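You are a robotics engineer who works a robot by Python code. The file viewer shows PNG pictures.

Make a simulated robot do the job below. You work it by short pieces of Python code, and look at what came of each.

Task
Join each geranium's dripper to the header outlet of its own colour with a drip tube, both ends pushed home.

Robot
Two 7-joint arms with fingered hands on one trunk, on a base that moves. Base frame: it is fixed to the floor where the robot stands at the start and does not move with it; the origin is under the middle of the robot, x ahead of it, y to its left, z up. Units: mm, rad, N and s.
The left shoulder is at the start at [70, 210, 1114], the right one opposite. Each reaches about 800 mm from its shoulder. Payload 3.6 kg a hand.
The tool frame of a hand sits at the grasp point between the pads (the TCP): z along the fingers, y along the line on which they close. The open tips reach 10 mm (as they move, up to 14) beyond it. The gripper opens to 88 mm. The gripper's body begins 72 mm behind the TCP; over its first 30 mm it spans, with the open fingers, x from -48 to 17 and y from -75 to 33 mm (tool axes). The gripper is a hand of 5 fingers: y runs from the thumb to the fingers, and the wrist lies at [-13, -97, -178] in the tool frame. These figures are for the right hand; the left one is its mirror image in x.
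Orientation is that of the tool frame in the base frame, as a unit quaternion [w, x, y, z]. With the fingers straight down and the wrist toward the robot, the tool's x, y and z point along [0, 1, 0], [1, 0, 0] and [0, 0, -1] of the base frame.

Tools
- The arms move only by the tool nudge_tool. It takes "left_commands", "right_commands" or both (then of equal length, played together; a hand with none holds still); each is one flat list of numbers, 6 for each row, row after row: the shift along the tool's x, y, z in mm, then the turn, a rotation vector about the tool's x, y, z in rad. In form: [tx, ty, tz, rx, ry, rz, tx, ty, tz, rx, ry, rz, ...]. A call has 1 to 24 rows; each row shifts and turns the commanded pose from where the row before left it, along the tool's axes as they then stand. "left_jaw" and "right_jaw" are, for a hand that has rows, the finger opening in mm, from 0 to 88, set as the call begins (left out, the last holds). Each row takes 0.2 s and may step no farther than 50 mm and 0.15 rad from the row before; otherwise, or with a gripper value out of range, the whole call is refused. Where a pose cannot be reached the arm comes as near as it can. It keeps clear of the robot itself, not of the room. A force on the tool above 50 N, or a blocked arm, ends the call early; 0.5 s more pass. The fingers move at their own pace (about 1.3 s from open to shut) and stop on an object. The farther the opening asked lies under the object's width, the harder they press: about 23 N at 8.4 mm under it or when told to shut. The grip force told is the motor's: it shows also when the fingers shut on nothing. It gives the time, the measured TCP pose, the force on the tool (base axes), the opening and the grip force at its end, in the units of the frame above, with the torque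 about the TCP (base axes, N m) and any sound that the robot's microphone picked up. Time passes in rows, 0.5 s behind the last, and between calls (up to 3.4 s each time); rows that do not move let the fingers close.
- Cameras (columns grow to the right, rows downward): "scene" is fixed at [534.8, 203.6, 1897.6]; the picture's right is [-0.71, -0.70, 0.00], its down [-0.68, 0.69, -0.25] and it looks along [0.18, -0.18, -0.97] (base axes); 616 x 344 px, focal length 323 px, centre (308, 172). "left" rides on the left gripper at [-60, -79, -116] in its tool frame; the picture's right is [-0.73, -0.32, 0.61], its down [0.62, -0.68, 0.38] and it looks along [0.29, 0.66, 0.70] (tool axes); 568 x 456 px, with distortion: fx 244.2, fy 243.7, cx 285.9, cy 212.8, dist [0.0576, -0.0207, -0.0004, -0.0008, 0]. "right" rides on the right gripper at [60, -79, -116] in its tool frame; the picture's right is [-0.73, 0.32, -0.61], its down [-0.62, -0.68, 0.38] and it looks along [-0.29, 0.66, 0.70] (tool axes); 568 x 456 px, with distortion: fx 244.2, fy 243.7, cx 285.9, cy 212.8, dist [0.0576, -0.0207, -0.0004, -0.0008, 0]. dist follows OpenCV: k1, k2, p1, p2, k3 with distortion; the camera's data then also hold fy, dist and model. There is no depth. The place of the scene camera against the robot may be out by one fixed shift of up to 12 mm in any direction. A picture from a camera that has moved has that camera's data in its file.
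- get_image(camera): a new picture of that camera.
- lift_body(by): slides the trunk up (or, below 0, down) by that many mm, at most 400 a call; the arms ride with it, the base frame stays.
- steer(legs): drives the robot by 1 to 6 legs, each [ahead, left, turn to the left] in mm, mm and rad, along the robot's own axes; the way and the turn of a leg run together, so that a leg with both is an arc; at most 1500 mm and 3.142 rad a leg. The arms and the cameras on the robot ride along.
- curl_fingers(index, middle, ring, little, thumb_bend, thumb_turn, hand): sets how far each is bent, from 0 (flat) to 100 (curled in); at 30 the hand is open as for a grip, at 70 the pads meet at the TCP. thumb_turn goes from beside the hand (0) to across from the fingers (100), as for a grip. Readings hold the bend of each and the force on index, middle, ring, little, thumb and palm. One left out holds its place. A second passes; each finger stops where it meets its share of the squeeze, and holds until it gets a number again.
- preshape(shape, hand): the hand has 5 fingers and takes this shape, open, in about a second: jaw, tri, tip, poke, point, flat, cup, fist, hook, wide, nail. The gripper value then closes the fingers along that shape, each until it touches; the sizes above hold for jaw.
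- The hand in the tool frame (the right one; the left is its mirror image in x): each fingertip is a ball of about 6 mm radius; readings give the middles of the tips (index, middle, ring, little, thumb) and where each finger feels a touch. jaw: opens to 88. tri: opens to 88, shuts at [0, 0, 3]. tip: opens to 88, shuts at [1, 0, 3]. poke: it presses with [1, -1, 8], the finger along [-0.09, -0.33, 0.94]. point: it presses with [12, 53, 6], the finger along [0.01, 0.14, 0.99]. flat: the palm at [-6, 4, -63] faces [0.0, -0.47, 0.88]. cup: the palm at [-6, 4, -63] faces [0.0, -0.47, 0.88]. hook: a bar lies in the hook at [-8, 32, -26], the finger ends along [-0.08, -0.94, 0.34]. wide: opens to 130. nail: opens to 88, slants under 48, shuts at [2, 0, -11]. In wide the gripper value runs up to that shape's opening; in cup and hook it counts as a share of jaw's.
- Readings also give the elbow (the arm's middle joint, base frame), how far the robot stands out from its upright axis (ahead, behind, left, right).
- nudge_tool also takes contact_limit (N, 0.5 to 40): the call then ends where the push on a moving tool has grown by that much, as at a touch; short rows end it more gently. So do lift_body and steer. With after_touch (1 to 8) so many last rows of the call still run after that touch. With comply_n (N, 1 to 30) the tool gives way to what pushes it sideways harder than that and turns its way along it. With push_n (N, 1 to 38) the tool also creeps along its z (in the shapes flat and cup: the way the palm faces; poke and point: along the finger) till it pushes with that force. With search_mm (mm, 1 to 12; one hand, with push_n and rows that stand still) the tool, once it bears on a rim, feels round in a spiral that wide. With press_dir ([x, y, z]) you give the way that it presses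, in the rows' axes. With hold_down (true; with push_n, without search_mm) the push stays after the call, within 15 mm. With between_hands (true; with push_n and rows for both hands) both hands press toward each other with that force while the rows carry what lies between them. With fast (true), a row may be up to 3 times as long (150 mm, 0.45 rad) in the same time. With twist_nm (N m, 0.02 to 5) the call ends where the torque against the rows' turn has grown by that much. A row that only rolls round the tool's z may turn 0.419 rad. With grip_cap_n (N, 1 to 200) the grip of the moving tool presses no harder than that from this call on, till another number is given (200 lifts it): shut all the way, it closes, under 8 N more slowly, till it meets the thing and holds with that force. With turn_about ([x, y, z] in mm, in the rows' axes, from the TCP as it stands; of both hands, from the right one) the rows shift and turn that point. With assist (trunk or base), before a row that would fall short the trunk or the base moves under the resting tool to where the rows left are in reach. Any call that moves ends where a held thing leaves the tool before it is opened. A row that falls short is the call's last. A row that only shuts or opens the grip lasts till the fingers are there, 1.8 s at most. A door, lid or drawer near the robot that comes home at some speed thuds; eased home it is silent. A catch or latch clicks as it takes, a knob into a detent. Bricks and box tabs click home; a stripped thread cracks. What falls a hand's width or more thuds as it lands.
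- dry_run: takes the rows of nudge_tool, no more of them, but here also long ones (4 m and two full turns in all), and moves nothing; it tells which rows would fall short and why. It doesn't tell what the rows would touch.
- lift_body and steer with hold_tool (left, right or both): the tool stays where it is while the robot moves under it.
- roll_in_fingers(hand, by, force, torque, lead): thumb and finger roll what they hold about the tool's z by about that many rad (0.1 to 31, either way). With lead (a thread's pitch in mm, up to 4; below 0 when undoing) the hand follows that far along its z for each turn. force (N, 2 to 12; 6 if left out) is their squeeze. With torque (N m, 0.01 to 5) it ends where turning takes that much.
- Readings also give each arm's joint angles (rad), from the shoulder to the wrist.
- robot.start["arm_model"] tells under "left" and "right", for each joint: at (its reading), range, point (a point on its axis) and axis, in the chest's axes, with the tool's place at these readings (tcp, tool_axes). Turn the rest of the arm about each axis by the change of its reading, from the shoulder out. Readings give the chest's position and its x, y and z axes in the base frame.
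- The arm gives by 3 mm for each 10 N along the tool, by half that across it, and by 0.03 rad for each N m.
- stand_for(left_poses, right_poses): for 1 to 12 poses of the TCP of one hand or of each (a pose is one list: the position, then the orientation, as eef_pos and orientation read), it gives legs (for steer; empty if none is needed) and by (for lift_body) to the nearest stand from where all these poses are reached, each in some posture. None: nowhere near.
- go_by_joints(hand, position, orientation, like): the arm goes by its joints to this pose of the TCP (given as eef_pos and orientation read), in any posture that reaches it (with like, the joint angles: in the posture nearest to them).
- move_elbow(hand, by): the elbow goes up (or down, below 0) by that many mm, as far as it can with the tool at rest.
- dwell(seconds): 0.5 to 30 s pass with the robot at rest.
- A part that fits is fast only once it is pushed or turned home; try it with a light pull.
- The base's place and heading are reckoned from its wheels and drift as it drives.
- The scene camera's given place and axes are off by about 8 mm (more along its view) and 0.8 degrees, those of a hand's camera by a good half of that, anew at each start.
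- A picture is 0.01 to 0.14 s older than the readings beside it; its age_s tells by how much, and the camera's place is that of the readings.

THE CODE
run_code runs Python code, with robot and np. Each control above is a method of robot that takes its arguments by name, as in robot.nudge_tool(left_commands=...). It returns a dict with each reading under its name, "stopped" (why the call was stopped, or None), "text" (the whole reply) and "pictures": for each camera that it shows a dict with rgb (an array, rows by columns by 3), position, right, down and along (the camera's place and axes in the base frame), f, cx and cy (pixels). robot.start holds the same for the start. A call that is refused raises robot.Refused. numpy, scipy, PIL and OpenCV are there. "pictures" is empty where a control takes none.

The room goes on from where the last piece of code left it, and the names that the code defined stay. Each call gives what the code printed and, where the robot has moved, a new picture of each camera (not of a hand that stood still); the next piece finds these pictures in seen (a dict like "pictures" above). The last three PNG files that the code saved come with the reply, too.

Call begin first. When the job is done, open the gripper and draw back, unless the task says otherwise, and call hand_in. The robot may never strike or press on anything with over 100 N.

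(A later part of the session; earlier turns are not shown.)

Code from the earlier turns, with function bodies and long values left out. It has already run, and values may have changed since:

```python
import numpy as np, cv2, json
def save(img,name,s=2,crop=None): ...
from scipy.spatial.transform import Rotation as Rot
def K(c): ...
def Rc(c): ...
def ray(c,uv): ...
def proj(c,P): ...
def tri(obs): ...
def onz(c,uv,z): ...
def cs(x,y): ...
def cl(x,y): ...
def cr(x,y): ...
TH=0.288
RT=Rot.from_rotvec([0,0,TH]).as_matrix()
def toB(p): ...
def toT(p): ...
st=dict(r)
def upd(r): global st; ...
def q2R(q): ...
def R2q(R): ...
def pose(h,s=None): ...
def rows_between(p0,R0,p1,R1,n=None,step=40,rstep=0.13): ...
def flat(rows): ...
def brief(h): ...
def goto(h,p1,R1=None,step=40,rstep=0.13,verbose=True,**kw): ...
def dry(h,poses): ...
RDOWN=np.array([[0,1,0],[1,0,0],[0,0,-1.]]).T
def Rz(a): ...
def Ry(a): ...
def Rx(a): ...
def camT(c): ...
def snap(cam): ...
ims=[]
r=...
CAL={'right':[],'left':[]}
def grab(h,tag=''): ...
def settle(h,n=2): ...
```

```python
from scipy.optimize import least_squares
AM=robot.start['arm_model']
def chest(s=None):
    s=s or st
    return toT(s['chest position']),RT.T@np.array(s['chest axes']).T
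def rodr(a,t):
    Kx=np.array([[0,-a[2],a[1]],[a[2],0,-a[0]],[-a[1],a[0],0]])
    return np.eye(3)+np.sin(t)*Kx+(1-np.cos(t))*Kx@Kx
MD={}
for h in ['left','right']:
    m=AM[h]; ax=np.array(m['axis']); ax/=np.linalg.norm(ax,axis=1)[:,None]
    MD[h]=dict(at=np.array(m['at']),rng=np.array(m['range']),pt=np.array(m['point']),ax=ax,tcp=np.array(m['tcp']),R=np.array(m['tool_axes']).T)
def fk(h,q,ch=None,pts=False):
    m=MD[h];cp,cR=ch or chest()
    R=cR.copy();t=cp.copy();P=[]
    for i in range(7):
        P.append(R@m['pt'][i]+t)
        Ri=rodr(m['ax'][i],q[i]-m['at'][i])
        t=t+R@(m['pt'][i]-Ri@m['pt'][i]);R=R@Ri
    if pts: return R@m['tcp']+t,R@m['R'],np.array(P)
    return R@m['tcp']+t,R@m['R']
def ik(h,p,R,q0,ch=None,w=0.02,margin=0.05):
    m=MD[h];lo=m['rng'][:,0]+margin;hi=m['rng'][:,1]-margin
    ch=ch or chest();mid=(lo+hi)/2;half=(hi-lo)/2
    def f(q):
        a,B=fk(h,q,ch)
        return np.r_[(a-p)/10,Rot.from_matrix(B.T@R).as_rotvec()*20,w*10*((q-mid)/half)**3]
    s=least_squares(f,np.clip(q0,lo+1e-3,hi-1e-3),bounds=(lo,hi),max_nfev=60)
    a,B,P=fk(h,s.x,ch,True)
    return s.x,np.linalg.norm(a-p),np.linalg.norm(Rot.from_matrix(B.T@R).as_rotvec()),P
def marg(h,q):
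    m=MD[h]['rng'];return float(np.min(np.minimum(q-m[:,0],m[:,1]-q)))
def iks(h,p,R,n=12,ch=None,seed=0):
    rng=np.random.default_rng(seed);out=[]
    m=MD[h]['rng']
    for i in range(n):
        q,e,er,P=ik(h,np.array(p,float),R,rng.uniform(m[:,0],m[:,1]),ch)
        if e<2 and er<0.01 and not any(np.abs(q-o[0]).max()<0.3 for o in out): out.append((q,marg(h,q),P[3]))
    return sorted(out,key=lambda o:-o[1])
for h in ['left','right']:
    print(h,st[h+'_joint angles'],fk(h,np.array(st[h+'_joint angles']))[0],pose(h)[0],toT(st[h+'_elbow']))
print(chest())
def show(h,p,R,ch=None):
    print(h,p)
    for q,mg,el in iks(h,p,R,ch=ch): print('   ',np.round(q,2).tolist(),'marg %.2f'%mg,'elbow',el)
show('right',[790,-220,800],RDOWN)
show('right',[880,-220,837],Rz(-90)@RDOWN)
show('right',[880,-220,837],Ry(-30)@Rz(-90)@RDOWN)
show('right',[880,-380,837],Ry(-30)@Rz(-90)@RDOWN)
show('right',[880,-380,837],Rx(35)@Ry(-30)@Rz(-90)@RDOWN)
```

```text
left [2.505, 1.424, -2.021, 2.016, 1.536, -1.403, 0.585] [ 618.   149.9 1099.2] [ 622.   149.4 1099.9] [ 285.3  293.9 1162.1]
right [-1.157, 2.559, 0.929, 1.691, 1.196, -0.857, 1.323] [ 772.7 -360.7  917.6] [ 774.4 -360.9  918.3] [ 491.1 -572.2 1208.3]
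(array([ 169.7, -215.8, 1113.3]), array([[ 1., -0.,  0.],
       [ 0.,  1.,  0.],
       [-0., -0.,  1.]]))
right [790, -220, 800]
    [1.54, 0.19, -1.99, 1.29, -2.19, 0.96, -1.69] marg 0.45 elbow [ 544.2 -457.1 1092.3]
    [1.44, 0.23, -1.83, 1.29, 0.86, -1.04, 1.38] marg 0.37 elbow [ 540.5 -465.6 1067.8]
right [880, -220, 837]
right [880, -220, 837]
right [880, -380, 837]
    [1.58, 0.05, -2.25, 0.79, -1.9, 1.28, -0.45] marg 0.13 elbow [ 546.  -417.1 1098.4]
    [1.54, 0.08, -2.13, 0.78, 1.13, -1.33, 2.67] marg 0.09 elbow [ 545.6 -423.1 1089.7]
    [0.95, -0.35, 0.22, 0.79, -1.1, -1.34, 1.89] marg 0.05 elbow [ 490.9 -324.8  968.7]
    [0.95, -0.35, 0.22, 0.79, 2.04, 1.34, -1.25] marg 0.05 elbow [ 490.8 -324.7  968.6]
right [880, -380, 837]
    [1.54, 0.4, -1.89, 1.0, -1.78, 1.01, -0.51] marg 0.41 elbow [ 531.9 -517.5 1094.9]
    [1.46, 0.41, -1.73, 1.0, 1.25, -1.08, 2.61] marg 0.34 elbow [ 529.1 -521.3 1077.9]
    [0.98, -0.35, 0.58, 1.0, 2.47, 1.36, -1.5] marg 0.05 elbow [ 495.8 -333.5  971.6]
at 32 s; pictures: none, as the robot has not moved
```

```python
goto('right',[660,-440,1080],RDOWN)
show('right',[660,-440,1000],RDOWN)
show('left',[660,50,1000],RDOWN)
```

```text
right t=34 pos [ 659.1 -439.5 1078.3] F [0.1 0.5 0. ] open 24.7 grip 0.1 stop None
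   err [-0.9  0.5 -1.7] rot 0.003
right [660, -440, 1000]
    [-0.59, 2.24, 0.62, 2.16, 1.34, -0.89, 1.25] marg 0.33 elbow [ 372.8 -655.4 1269.2]
    [-0.58, 2.25, 0.6, 2.17, -1.8, 0.88, -1.89] marg 0.32 elbow [ 372.3 -653.4 1272.5]
    [2.15, 1.09, -2.01, 2.16, -1.9, 1.18, -1.99] marg 0.23 elbow [ 385.4 -684.7 1193.4]
    [2.12, 1.09, -1.99, 2.16, 1.24, -1.19, 1.15] marg 0.22 elbow [ 386.  -685.3 1190.1]
left [660, 50, 1000]
    [-0.52, 2.16, 0.52, 2.13, 1.37, -0.85, 1.1] marg 0.38 elbow [ 346.8  241.9 1259.9]
    [-0.5, 2.18, 0.49, 2.13, -1.76, 0.83, -2.04] marg 0.38 elbow [ 346.4  239.3 1264.5]
    [2.08, 1.2, -1.93, 2.13, -1.89, 1.19, -2.14] marg 0.23 elbow [ 358.2  271.5 1170.5]
    [2.05, 1.2, -1.9, 2.13, 1.25, -1.2, 0.99] marg 0.22 elbow [ 358.7  271.9 1167.4]
at 34 s; pictures: scene, right
```

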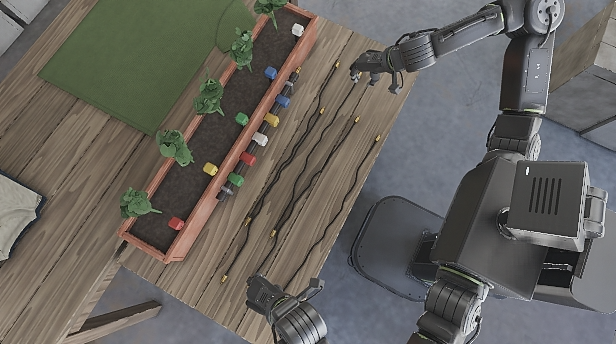

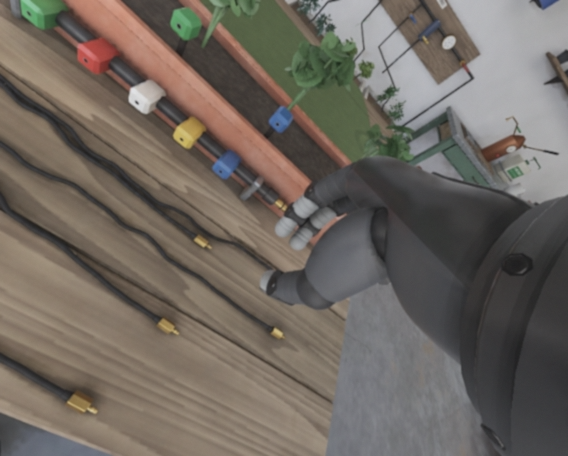

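```python
CAL['right'].append(grab('right'))
def gj(h,p,R,like):
    r=upd(robot.go_by_joints(hand=h,position=[float(x) for x in toB(p)],orientation=R2q(RT@R),like=[float(x) for x in like]))
    brief(h);print(st[h+'_joint angles']);return r
upd(robot.lift_body(by=80))
print(pose('right')[0],pose('left')[0])
show('right',[660,-440,1060],RDOWN)
r=gj('right',[660,-440,1060],RDOWN,[2.12, 1.09, -1.99, 2.16, 1.24, -1.19, 1.15])
```

```text
[ 659.8 -441.1 1158.7] [ 622.1  150.1 1178.7]
right [660, -440, 1060]
    [-0.64, 2.24, 0.61, 2.18, 1.26, -0.88, 1.31] marg 0.32 elbow [ 381.  -656.5 1342.4]
    [-0.62, 2.25, 0.59, 2.18, -1.88, 0.86, -1.82] marg 0.31 elbow [ 380.7 -654.6 1345.7]
    [2.08, 1.09, -2.0, 2.18, -1.96, 1.17, -1.95] marg 0.24 elbow [ 389.7 -687.2 1262.6]
    [2.06, 1.1, -1.97, 2.18, 1.17, -1.18, 1.18] marg 0.23 elbow [ 390.3 -687.9 1258.9]
right t=40 pos [ 659.5 -439.2 1060.9] F [ 0.5 -0.   0. ] open 24.7 grip 0.0 stop None
[2.012, 1.117, -1.927, 2.192, 1.157, -1.197, 1.176]
at 40 s; pictures: scene, right, left
```

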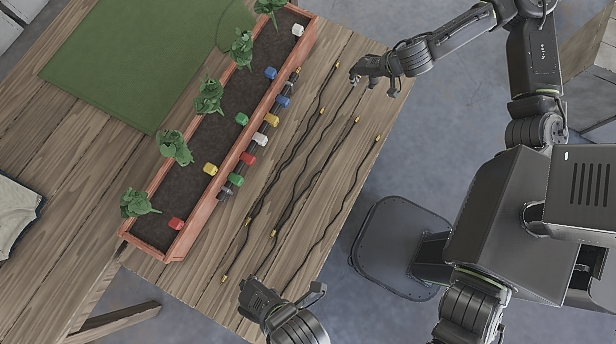

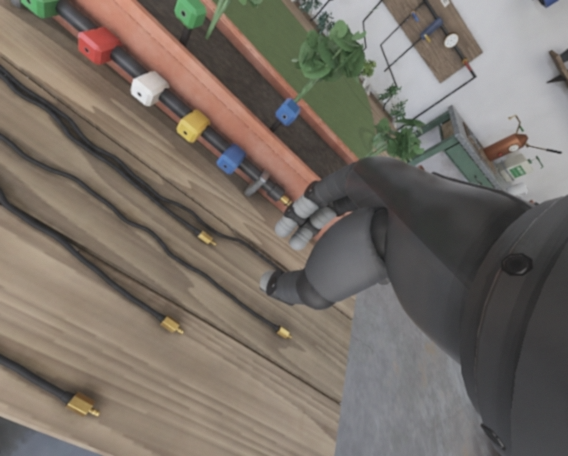

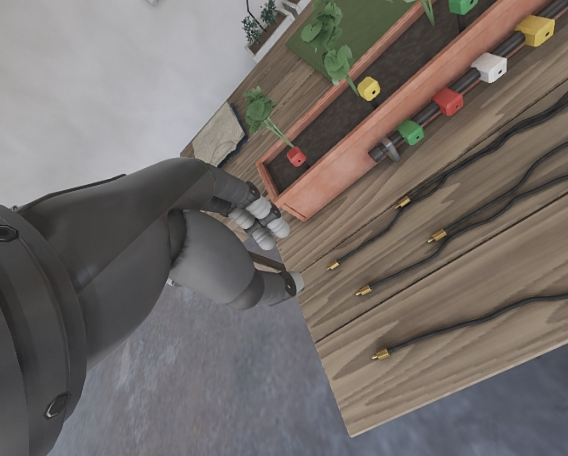

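```python
def Rh(h,yaw,tilt=0,roll=0):
    # yaw: heading of the plug direction relative to n (left positive, for the right hand; mirrored for left)
    s=1 if h=='right' else -1
    return Rz(s*yaw)@Rx(s*roll)@Ry(-tilt)@Rz(-90*s)@RDOWN
P=[([780,-240,900],Rh('right',90,0,-20)),([780,-150,900],Rh('right',110,0,-25)),([790,-260,930],Rh('right',120,20,-10)),
   ([790,-330,900],Rh('right',60,35,0)),([800,-400,900],Rh('right',30,45,0)),([800,-450,950],Rh('right',40,60,10)),([790,-500,980],Rh('right',80,25,-35))]
print(dry('right',P))
for p,R in P:
    q,e,er,_=ik('right',np.array(p,float),R,np.array(st['right_joint angles']))
    print(np.round(q,2).tolist(),round(e,1),np.array(p)+R@[60,-79,-116],(R@[-.29,.66,.7]).round(2).tolist())
```

```text
every row is in reach
right fingertips at the last pose, as now bent (base frame): [[915.0, -246.0, 990.0], [919.0, -259.0, 985.0], [881.0, -297.0, 1003.0], [881.0, -307.0, 1003.0], [886.0, -256.0, 966.0]]
[1.28, 0.39, -1.7, 1.61, 0.25, -1.2, 1.61] 0.0 [ 666.1 -180.   982. ] [0.86, -0.29, -0.43]
[0.93, 0.25, -1.26, 1.49, 0.05, -0.93, 1.07] 0.0 [ 646.1 -134.9  971.7] [0.94, 0.03, -0.36]
[1.11, 0.56, -1.23, 1.38, 1.34, -0.7, 0.25] 0.0 [ 694.8 -295.7 1043.8] [0.69, 0.36, -0.63]
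[0.98, 0.68, -1.25, 1.67, 0.41, -0.99, 1.89] 0.0 [ 712.9 -305.6 1029.4] [0.65, -0.19, -0.74]
[0.64, 0.58, -0.85, 1.7, -0.02, -1.27, 2.18] 0.0 [ 726.2 -351.4 1024.5] [0.58, -0.43, -0.7]
[0.46, 0.74, -0.52, 1.78, 0.31, -0.89, 2.03] 0.1 [ 708.3 -450.3 1072. ] [0.7, -0.12, -0.71]
[0.61, 1.09, -0.81, 1.79, 0.12, -0.43, 1.46] 0.0 [ 653.5 -470.5 1041.6] [0.97, -0.14, -0.24]
at 40 s; pictures: scene
```

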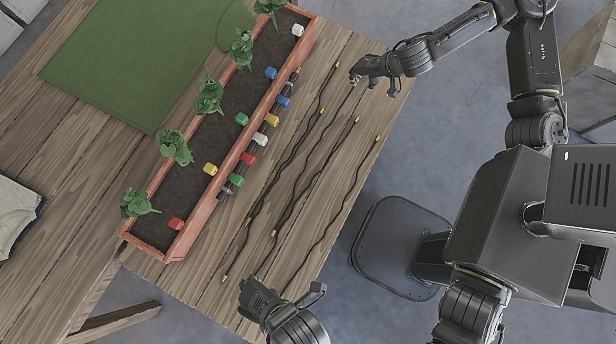

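```python
CAL['right'].append(grab('right'))
for p,R in P:
    goto('right',p,R); settle('right'); CAL['right'].append(grab('right'))
ims=[c['rgb'] for c in CAL['right'][-7:]]+[CAL['right'][0]['rgb']*0]
save(np.vstack([np.hstack(ims[0:2]),np.hstack(ims[2:4])]),'a.png',1.5)
save(np.vstack([np.hstack(ims[4:6]),np.hstack(ims[6:8])]),'b.png',1.5)
```

```text
right t=42 pos [ 780.9 -239.4  899.9] F [ 0.4 -0.2 -0.4] open 24.7 grip 0.1 stop None
   err [ 0.9  0.6 -0.1] rot 0.008
right t=44 pos [ 781.  -150.9  899.3] F [ 0.8 -0.4  0.2] open 24.7 grip 0.1 stop None
   err [ 1.  -0.9 -0.7] rot 0.006
right t=46 pos [ 788.8 -260.1  927.8] F [ 0.2 -0.6 -0.2] open 24.7 grip 0.2 stop None
   err [-1.2 -0.1 -2.2] rot 0.006
right t=49 pos [ 790.6 -331.1  901.3] F [ 0.  -0.6  0.1] open 24.7 grip 0.1 stop None
   err [ 0.6 -1.1  1.3] rot 0.004
right t=51 pos [ 799.  -399.3  900. ] F [-0.  -0.5 -0.4] open 24.7 grip 0.0 stop None
   err [-1.   0.7  0. ] rot 0.004
right t=53 pos [ 799.7 -449.   951.2] F [ 1.5 -0.1 -0.7] open 24.7 grip 0.1 stop None
   err [-0.3  1.   1.2] rot 0.005
right t=56 pos [ 789.8 -502.6  977.8] F [ 0.1  0.2 -0.8] open 24.7 grip 0.1 stop None
   err [-0.2 -2.6 -2.2] rot 0.006
at 57 s; pictures: scene, right, a.png, b.png
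```

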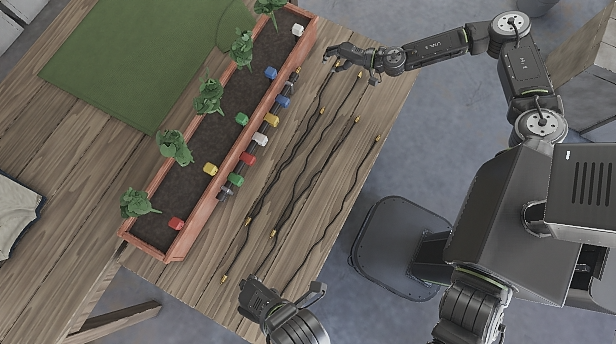

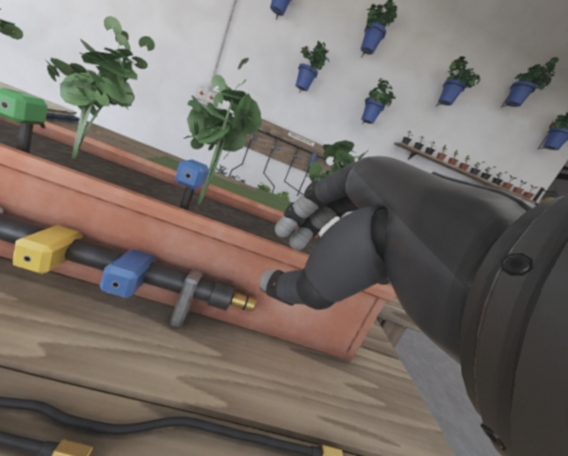

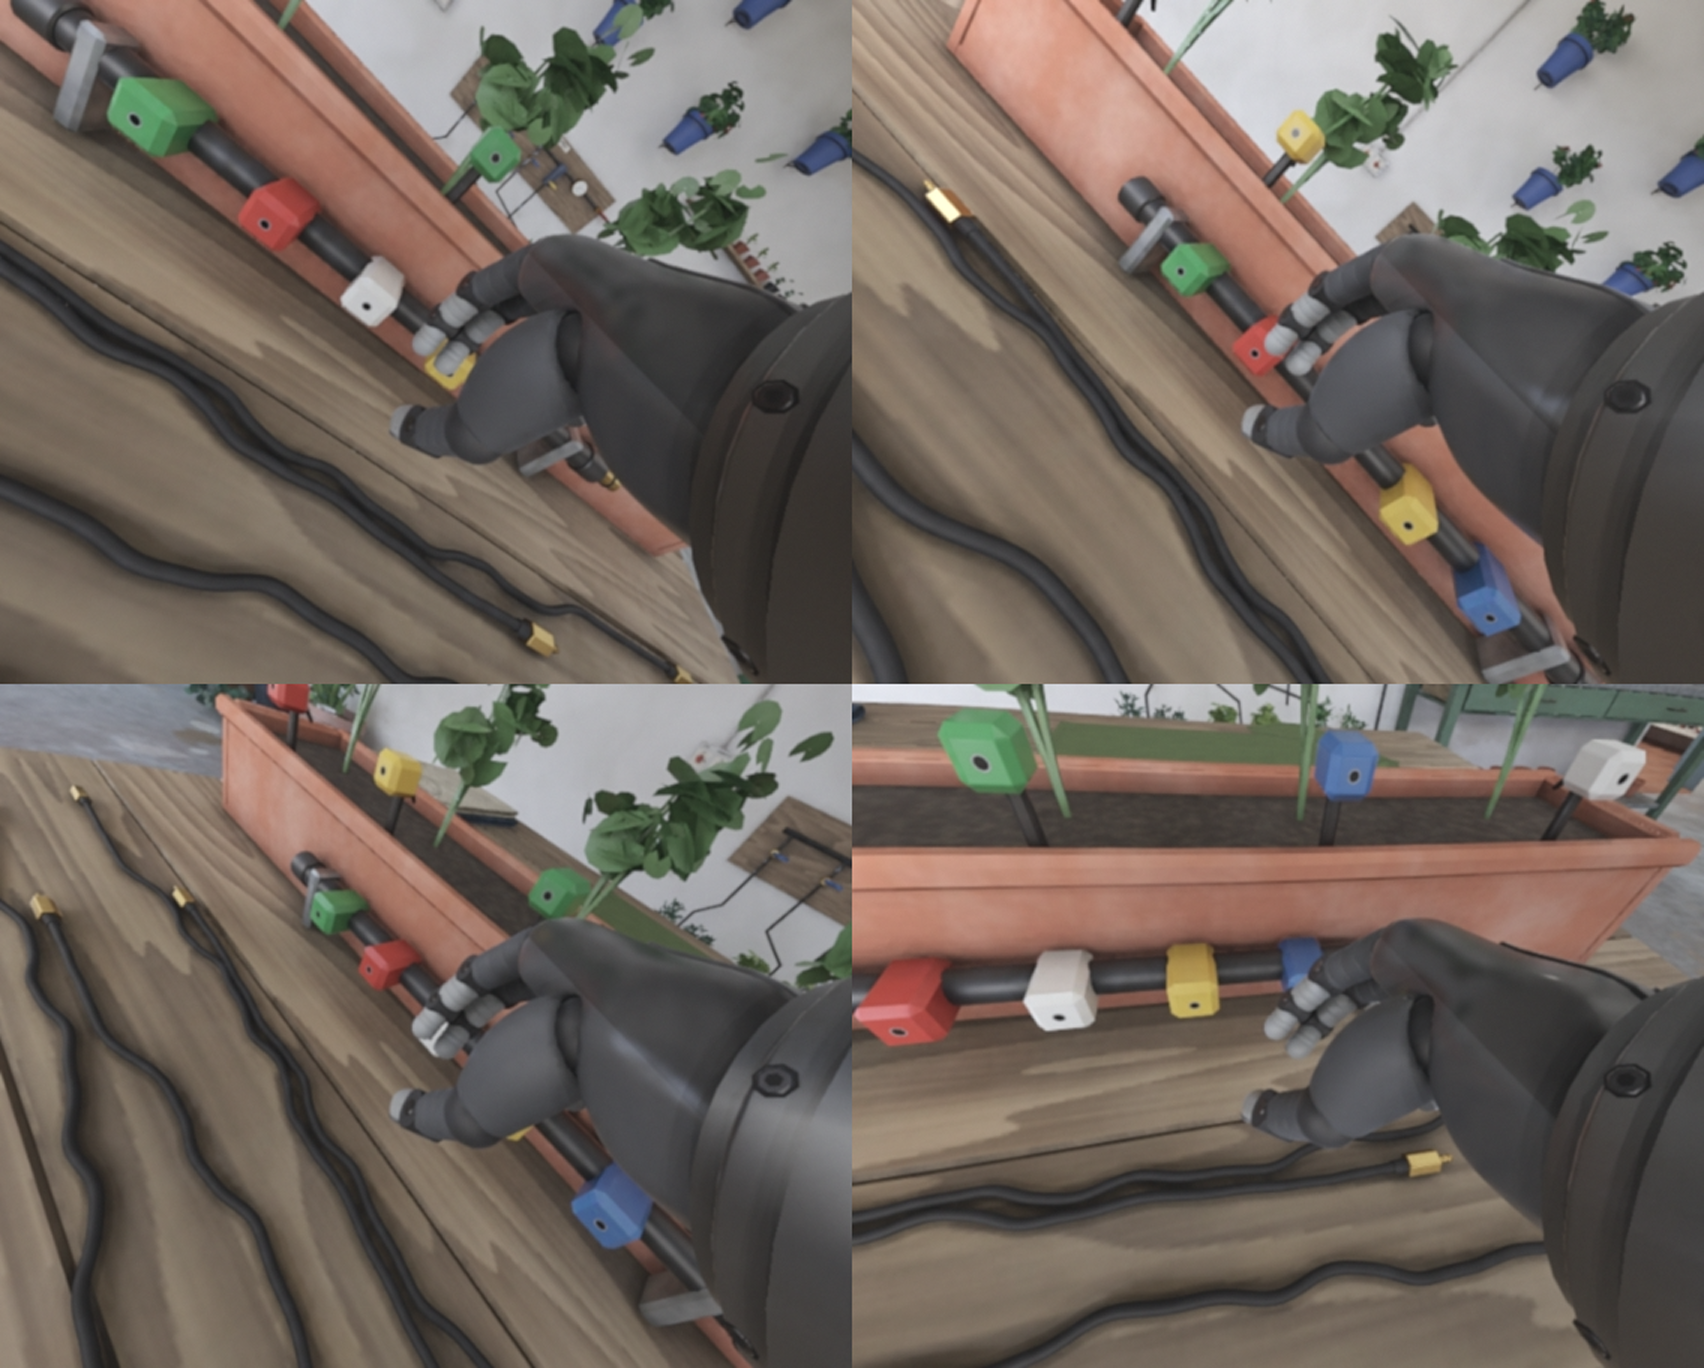

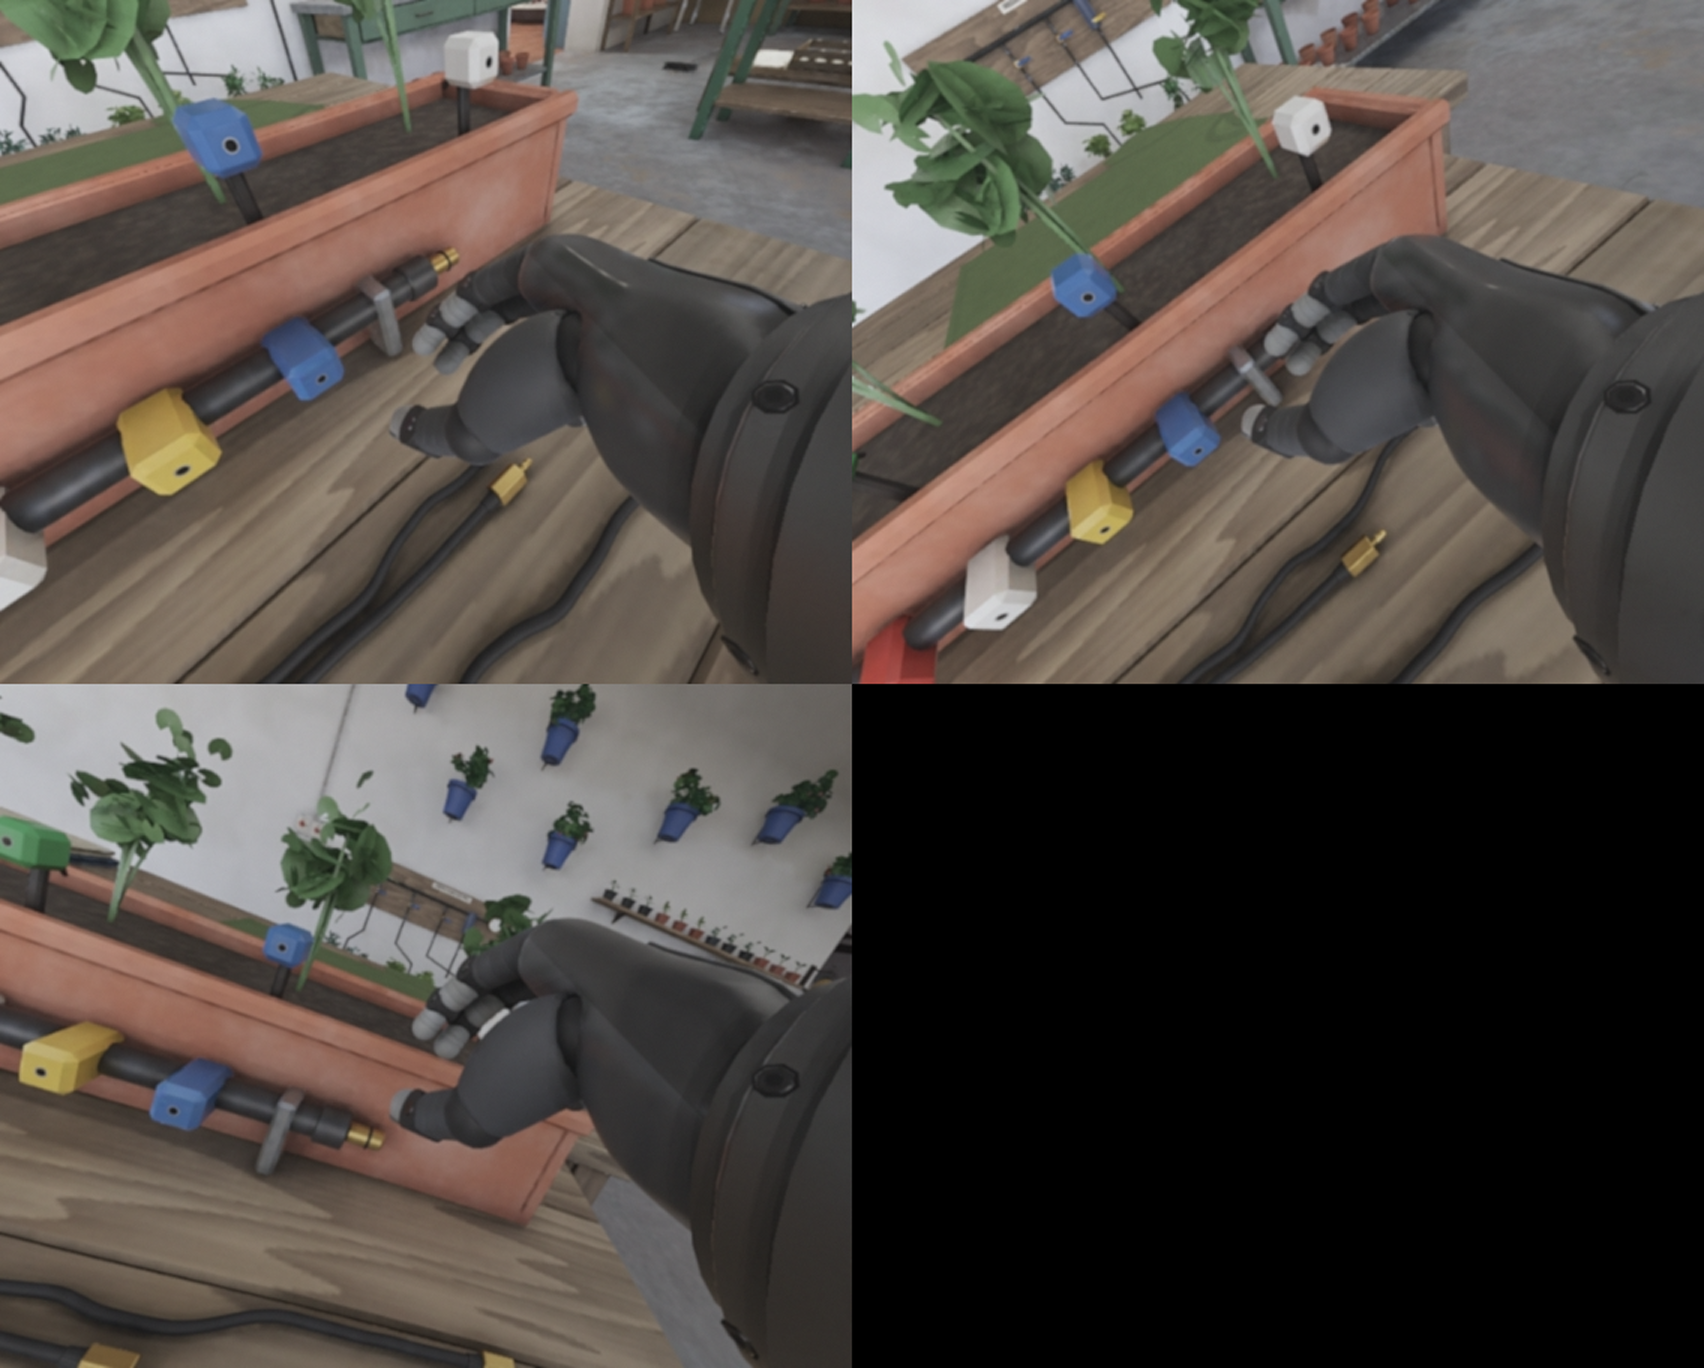

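```python
goto('right',[660,-560,1050],Rh('right',80,15,0))
PL=[([700,60,1000],Rh('left',90,0,0)),([780,-200,900],Rh('left',90,0,-20)),([780,-290,900],Rh('left',110,0,-25)),([790,-180,930],Rh('left',120,20,-10)),
   ([790,-110,900],Rh('left',60,35,0)),([800,-40,900],Rh('left',30,45,0)),([800,10,950],Rh('left',40,60,10)),([790,90,980],Rh('left',90,25,-25))]
t=dry('left',PL);print(t)
if t.startswith('every'):
    for p,R in PL:
        goto('left',p,R); settle('left'); CAL['left'].append(grab('left'))
    ims=[c['rgb'] for c in CAL['left'][-8:]]
    save(np.vstack([np.hstack(ims[0:2]),np.hstack(ims[2:4])]),'a.png',1.5)
    save(np.vstack([np.hstack(ims[4:6]),np.hstack(ims[6:8])]),'b.png',1.5)
```

```text
right t=58 pos [ 659.4 -560.8 1050. ] F [-0.  -0.7 -0.1] open 24.7 grip 0.1 stop None
   err [-0.6 -0.8  0. ] rot 0.005
every row is in reach
left fingertips at the last pose, as now bent (base frame): [[751.0, 308.0, 989.0], [750.0, 320.0, 983.0], [704.0, 342.0, 1008.0], [699.0, 352.0, 1009.0], [718.0, 305.0, 970.0]]
left t=60 pos [702.4  58.9 999.1] F [-0.   0.2  1.2] open 24.6 grip 0.1 stop None
   err [ 2.4 -1.1 -0.9] rot 0.004
left t=63 pos [ 777.1 -201.   901.6] F [0.3 0.5 0.3] open 24.6 grip 0.1 stop None
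   err [-2.9 -1.   1.6] rot 0.005
left t=65 pos [ 777.8 -290.9  899.8] F [-0.3  0.7 -0.1] open 24.6 grip 0.1 stop None
   err [-2.2 -0.9 -0.2] rot 0.005
left t=67 pos [ 794.2 -178.3  929.6] F [ 0.1 -0.3 -1.3] open 24.6 grip 0.0 stop None
   err [ 4.2  1.7 -0.4] rot 0.007
left t=70 pos [ 787.7 -110.2  900.3] F [-0.3 -0.4 -0.1] open 24.6 grip 0.1 stop None
   err [-2.3 -0.2  0.3] rot 0.006
left t=72 pos [801.9 -39.6 900.5] F [ 0.4 -0.1 -1.1] open 24.6 grip 0.2 stop None
   err [1.9 0.4 0.5] rot 0.006
left t=74 pos [798.3  10.4 948.4] F [ 0.2 -0.1 -0.3] open 24.6 grip 0.1 stop None
   err [-1.7  0.4 -1.6] rot 0.004
left t=77 pos [788.8  89.9 980.5] F [ 0.6 -0.3 -0.2] open 24.6 grip 0.1 stop None
   err [-1.2 -0.1  0.5] rot 0.004
at 78 s; pictures: scene, right, left, a.png, b.png
```

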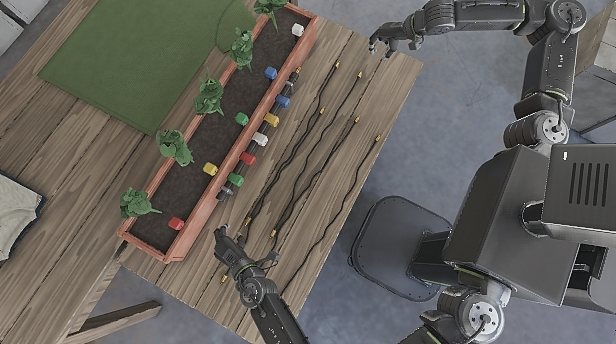

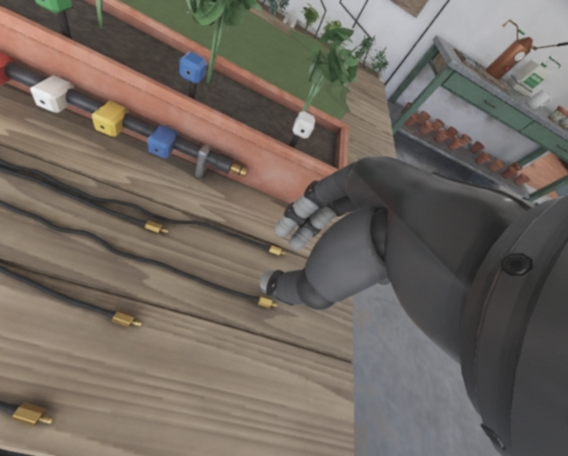

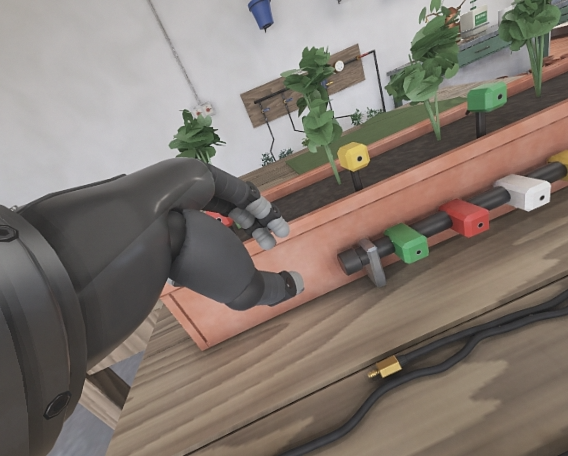

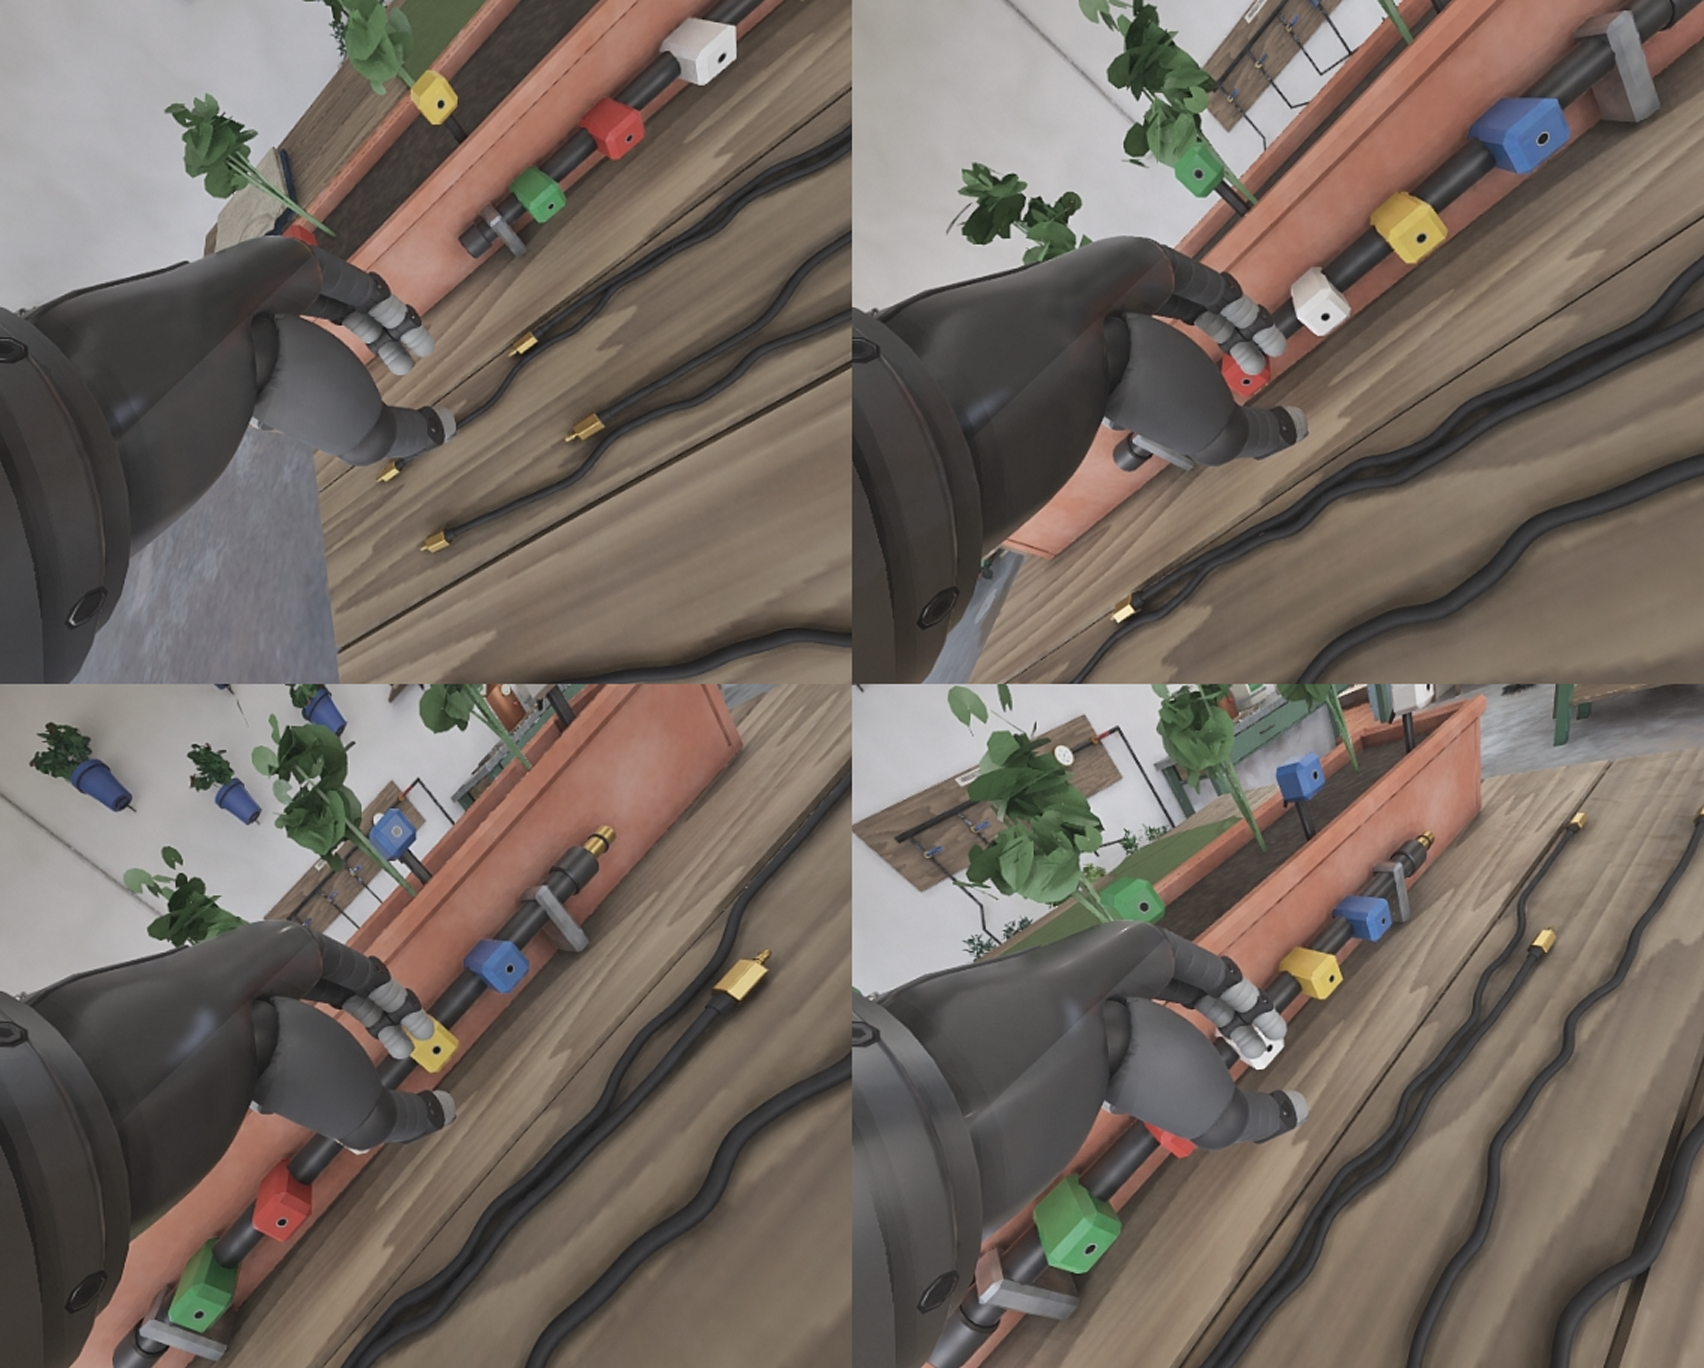

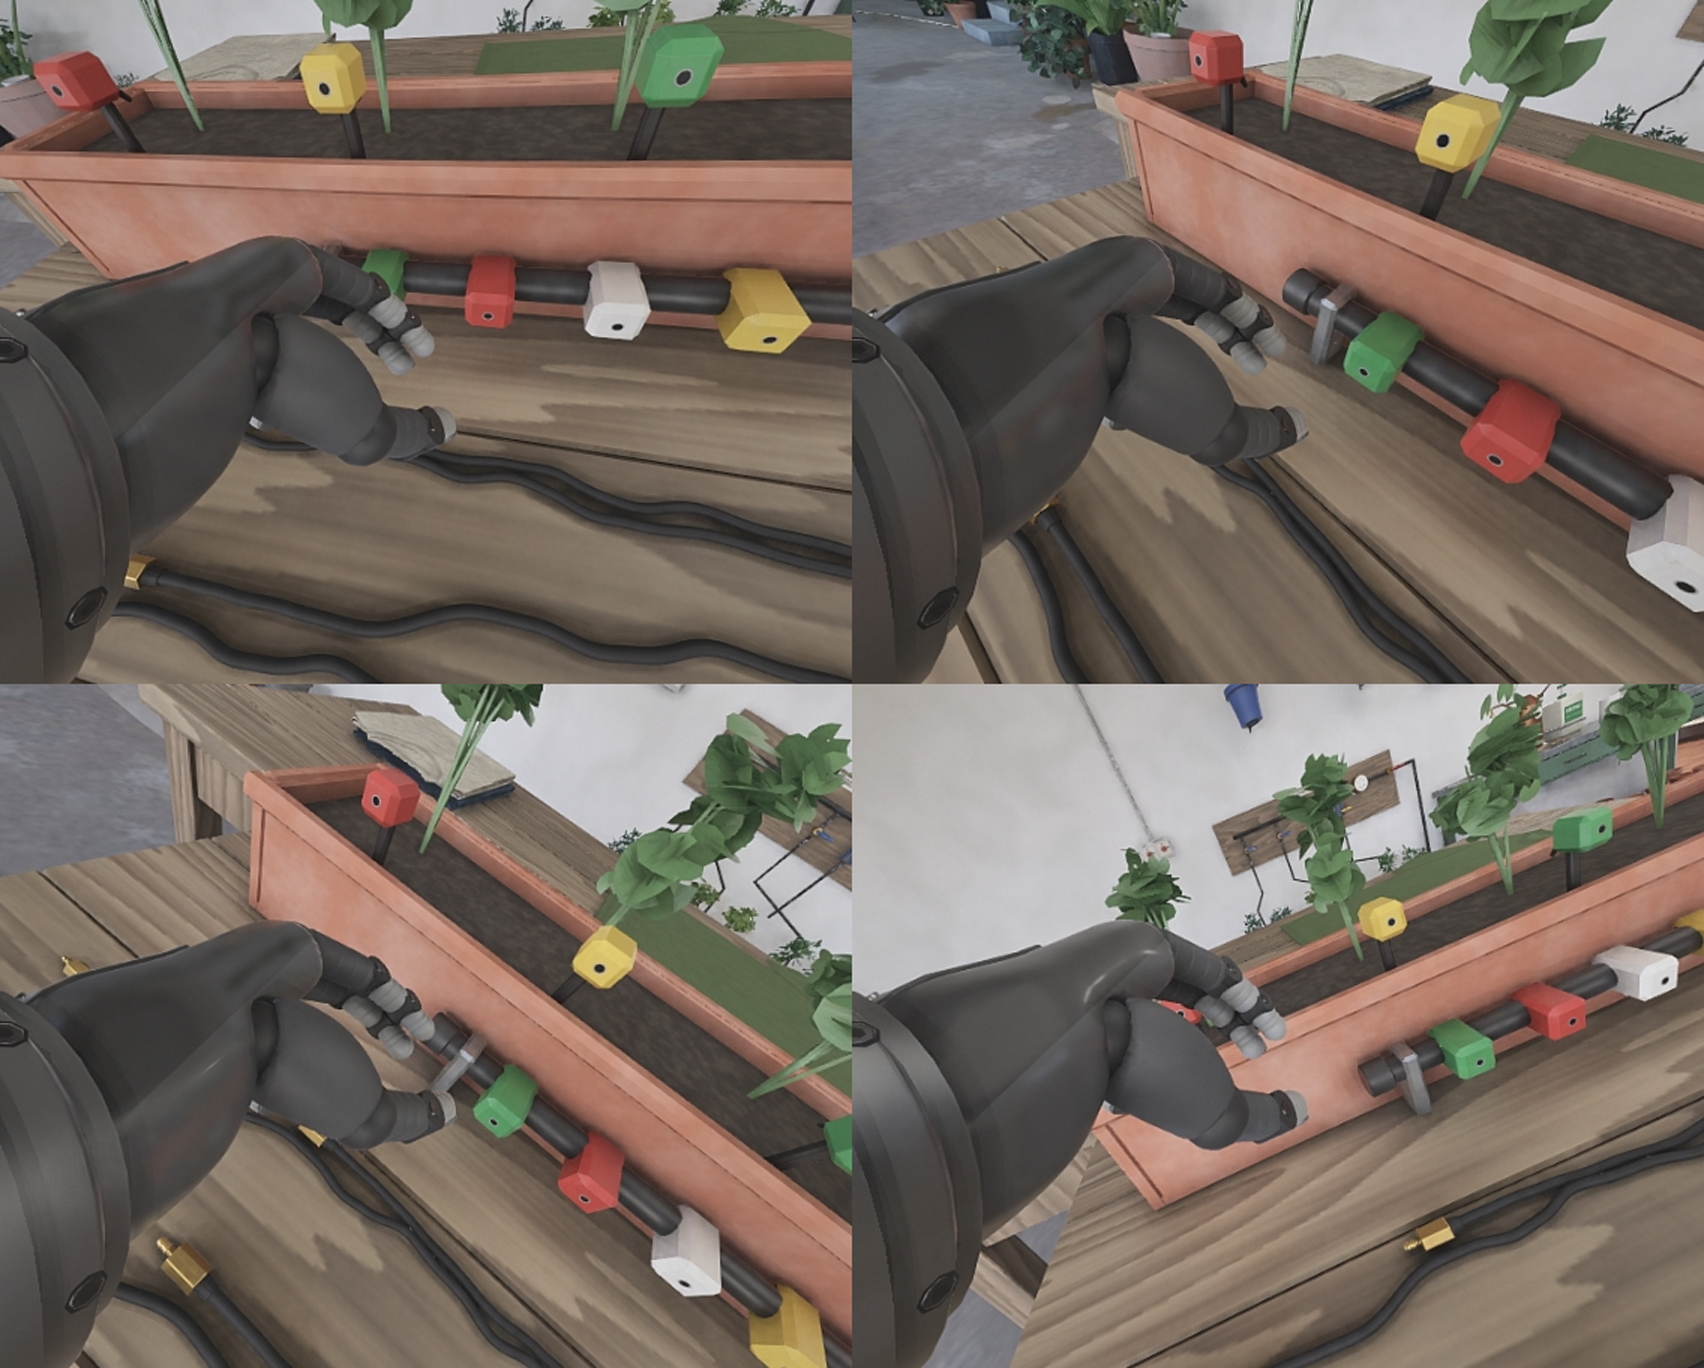

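```python
from scipy import ndimage as ndi
SOCK={'hgreen':[902,-57,837],'hred':[902,-138,837],'hwhite':[902,-220,837],'hyellow':[902,-302,837],'hblue':[902,-384,837],
      'dred':[937,139,962],'dyellow':[937,-43,962],'dgreen':[937,-225,962],'dblue':[937,-410,962],'dwhite':[937,-597,962]}
SOCK={k:np.array(v,float) for k,v in SOCK.items()}
def colname(rgb):
    r,g,b=rgb;mx=max(rgb);mn=min(rgb)
    if mx<90: return None
    if mx-mn<0.16*mx: return 'white' if mx>150 else None
    if r>g*1.7 and r>b*1.7: return 'red'
    if r>b*1.4 and g>b*1.3 and g>0.75*r and r>g*0.95 and mx>150: return 'yellow'
    if g>r*1.25 and g>b*1.15: return 'green'
    if b>r*1.3 and b>g*1.1: return 'blue'
    return None
def findhole(c,name,P,rad=16):
    q=(P-c['position'])@Rc(c)
    if q[2]<40: return None
    uv=proj(c,P)[0];H,W=c['rgb'].shape[:2]
    if not(5<uv[0]<W-5 and 5<uv[1]<H-5): return None
    rp=2.6*244/q[2]   # rough hole radius px
    im=c['rgb'].astype(float);V=im.max(2)
    lg=ndi.gaussian_filter(V,max(rp*0.6,0.8))-ndi.gaussian_filter(V,max(rp*1.5,2))
    mn=(lg==ndi.minimum_filter(lg,5))&(lg<-8)
    ys,xs=np.nonzero(mn);best=None
    for y,x in zip(ys,xs):
        d=np.hypot(x-uv[0],y-uv[1])
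        if d>rad: continue
        an=np.linspace(0,2*np.pi,12,endpoint=False);rr=rp*2.1+1
        xx=np.clip(np.round(x+rr*np.cos(an)).astype(int),0,W-1);yy=np.clip(np.round(y+rr*np.sin(an)).astype(int),0,H-1)
        ok=sum(colname(im[b,a])==name[1:] for a,b in zip(xx,yy))
        if ok<11: continue
        if best is None or lg[y,x]<best[0]: best=(lg[y,x],x,y)
    if best is None: return None
    _,x,y=best;w=int(np.ceil(rp*1.5+1))
    if x-w<0 or y-w<0 or x+w>=W or y+w>=H: return None
    sub=V[y-w:y+w+1,x-w:x+w+1];bg=np.percentile(sub,70);lo=sub.min()
    wt=np.clip((bg-sub)/(bg-lo)-0.3,0,None);gy,gx=np.mgrid[-w:w+1,-w:w+1];wt*=(gx**2+gy**2<=w*w)
    return np.array([x+(wt*gx).sum()/wt.sum(),y+(wt*gy).sum()/wt.sum()])
ALL=CAL['right']+CAL['left']
OBS=[]
for i,c in enumerate(ALL):
    o={}
    for k,Pk in SOCK.items():
        uv=findhole(c,k,Pk)
        if uv is not None: OBS.append((i,k,uv)); o[k]=(uv-proj(c,Pk)[0]).round(1).tolist()
    print(i,c['hand'],o)
NOM={}
for h in ['left','right']:
    ps=[c['tR'].T@(c['position']-c['tp']) for c in CAL[h]];Rs=Rot.from_matrix([c['tR'].T@Rc(c) for c in CAL[h]])
    NOM[h]=(np.mean(ps,0),Rs.mean().as_matrix());print(h,NOM[h][0],np.std(ps,0).round(2).tolist(),(Rs*Rs.mean().inv()).magnitude().round(4).tolist())
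```

```text
0 right {'hred': [6.1, 1.4], 'hyellow': [-10.9, 1.2], 'hblue': [-7.4, 3.0], 'dblue': [-6.6, -9.7]}
1 right {'hred': [7.7, 1.2], 'hwhite': [-14.4, -1.7], 'hyellow': [-8.9, 1.6], 'dblue': [-4.2, -11.0]}
2 right {'hgreen': [-15.5, -3.1], 'hred': [-12.6, -1.6], 'hwhite': [-10.4, -0.8], 'hyellow': [-8.5, -0.0], 'hblue': [-7.1, 0.8], 'dgreen': [-7.9, -7.6], 'dblue': [-6.3, -6.9]}
3 right {'hred': [-11.8, -1.7], 'hwhite': [-9.6, -0.7], 'hyellow': [-7.8, 0.2], 'hblue': [-6.3, 0.8], 'dgreen': [-6.9, -7.4], 'dblue': [-5.7, -6.8]}
4 right {'hred': [-5.7, -2.6], 'hwhite': [-1.0, 0.6], 'dgreen': [-1.6, -10.6]}
5 right {'hgreen': [-6.3, -6.5], 'hred': [-2.8, -3.1], 'hyellow': [3.3, 2.8], 'hblue': [6.8, 6.2], 'dyellow': [-4.2, -11.4]}
6 right {'hgreen': [-13.4, -6.1], 'hred': [-12.9, -5.3], 'hblue': [-10.7, -0.4], 'dyellow': [-8.3, -9.2], 'dgreen': [-10.2, -11.7]}
7 right {'hred': [4.5, -4.1], 'hwhite': [-10.6, 10.0], 'hyellow': [-4.5, 8.5], 'dblue': [-10.9, -5.1], 'dwhite': [-8.0, -5.3]}
8 right {'hblue': [4.1, 10.1], 'dblue': [-13.5, 1.6], 'dwhite': [-7.4, -0.1]}
9 right {'hred': [-3.0, 2.3], 'hblue': [-2.1, 14.2], 'dwhite': [-13.5, 8.3]}
10 right {'dgreen': [11.1, -9.2], 'dblue': [-12.0, -10.3]}
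11 left {'hgreen': [-2.3, 5.3], 'hred': [-0.5, 4.3], 'hwhite': [1.4, 3.2], 'dyellow': [-12.4, 6.0]}
12 left {'hwhite': [-13.4, 6.2], 'hyellow': [-11.8, 4.6], 'hblue': [-9.1, 1.9]}
13 left {'hyellow': [-12.3, 3.1], 'hblue': [-9.7, 0.1]}
14 left {'hgreen': [-8.4, 13.3], 'hwhite': [-7.8, 5.6], 'hyellow': [2.0, -0.2], 'hblue': [3.1, -1.8], 'dgreen': [-14.6, -0.0], 'dblue': [-10.1, -1.3]}
15 left {'hred': [-13.1, 6.4], 'hwhite': [-9.8, 7.2], 'hyellow': [-5.3, 8.4]}
16 left {}
17 left {'hgreen': [-11.3, 5.8], 'hred': [-8.3, 9.0], 'hwhite': [-5.5, 12.0]}
18 left {'hgreen': [1.9, 1.4], 'hred': [5.6, -0.4], 'hwhite': [8.3, -1.8], 'dyellow': [-11.5, -1.7], 'dgreen': [-10.2, -2.5]}
left [ -59.2  -79.  -116.9] [0.89, 0.78, 0.48] [0.0026, 0.0039, 0.002, 0.0032, 0.0009, 0.0014, 0.0018, 0.0011]
right [  59.   -78.7 -115.4] [0.6, 1.14, 0.79] [0.0016, 0.0034, 0.0034, 0.0013, 0.0012, 0.0015, 0.002, 0.0016, 0.0016, 0.0015, 0.0023]
at 78 s; pictures: none, as the robot has not moved
```

```python
CORR={'left':np.zeros(6),'right':np.zeros(6)}
def applyc(c,d):
    R=Rc(c);c=dict(c);c['position']=c['position']+R@d[:3]
    R=R@Rot.from_rotvec(d[3:]).as_matrix();c['right'],c['down'],c['along']=R.T
    return c
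def cc(c): return applyc(c,CORR[c['hand']])
def BA(ALL,OBS,SOCK,sp=0.8,sr=0.002):
    names=list(SOCK);n=len(ALL)
    x0=np.r_[CORR['left'],CORR['right'],np.concatenate([SOCK[k] for k in names]),np.zeros(6*n)]
    def un(x): return {'left':x[:6],'right':x[6:12]},x[12:12+3*len(names)].reshape(-1,3),x[12+3*len(names):].reshape(-1,6)
    by={}
    for i,k,uv in OBS: by.setdefault(i,[]).append((names.index(k),uv))
    def f(x):
        co,Pp,d=un(x);res=[]
        for i,l in by.items():
            c=applyc(ALL[i],co[ALL[i]['hand']]+d[i])
            res.append(((proj(c,Pp[[a for a,_ in l]])-np.array([b for _,b in l]))/0.3).ravel())
        res.append((d/np.r_[[sp]*3,[sr]*3]).ravel())
        res.append(x[:12]/np.tile(np.r_[[5]*3,[0.01]*3],2))
        res.append(((Pp-np.array([SOCK[k] for k in names]))/100).ravel())
        return np.concatenate(res)
    s=least_squares(f,x0,loss='soft_l1',f_scale=2,x_scale='jac')
    co,Pp,d=un(s.x);e=f(s.x)[:2*len(OBS)]*0.3
    cov=np.linalg.inv(s.jac.T@s.jac);sd=np.sqrt(np.diag(cov))
    print('rms px %.2f max %.2f'%(e.std(),np.abs(e).max()),'pose dev',d[:,:3].std().round(2),d[:,3:].std().round(4),'sd corr',sd[:12].round(4).tolist())
    return co,{k:Pp[i] for i,k in enumerate(names)}
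for it in range(2):
    CORR,SOCK=BA(ALL,OBS,SOCK)
    OBS=[]
    for i,c in enumerate(ALL):
        for k,Pk in SOCK.items():
            uv=findhole(cc(c),k,Pk,rad=8 if k!='dred' or it else 25)
            if uv is not None: OBS.append((i,k,uv))
    print(len(OBS))
CORR,SOCK=BA(ALL,OBS,SOCK)
for h in CORR: print(h,CORR[h].round(4).tolist())
for k in SOCK: print(k,SOCK[k],sum(o[1]==k for o in OBS))
```

```text
rms px 2.27 max 16.53 pose dev 1.34 0.0046 sd corr [1.105, 0.9242, 1.1642, 0.0027, 0.0033, 0.0022, 1.1284, 0.9871, 1.1517, 0.0029, 0.0037, 0.0026]
85
rms px 0.49 max 5.84 pose dev 0.5 0.0014 sd corr [0.7683, 0.6756, 0.9145, 0.002, 0.0023, 0.0018, 0.7349, 0.6714, 0.9108, 0.0021, 0.0021, 0.0018]
92
rms px 0.51 max 6.34 pose dev 0.5 0.0013 sd corr [0.7545, 0.664, 0.9001, 0.002, 0.0022, 0.0018, 0.7033, 0.5942, 0.8988, 0.0018, 0.002, 0.0017]
left [5.7336, 2.1961, -5.9174, 0.0006, 0.0058, -0.0003]
right [1.0949, 0.8983, -6.1032, -0.0009, -0.0066, 0.0027]
hgreen [876.9 -54.1 849.3] 10
hred [ 876.7 -134.3  849.5] 14
hwhite [ 876.8 -214.5  849.5] 13
hyellow [ 876.6 -294.6  849.7] 13
hblue [ 876.7 -374.7  849.7] 11
dred [932.3 150.3 967.1] 1
dyellow [927.  -34.1 969.5] 7
dgreen [ 927.2 -214.6  969.5] 9
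dblue [ 926.4 -394.7  969.7] 10
dwhite [ 933.8 -579.3  966.9] 4
at 78 s; pictures: none, as the robot has not moved
```

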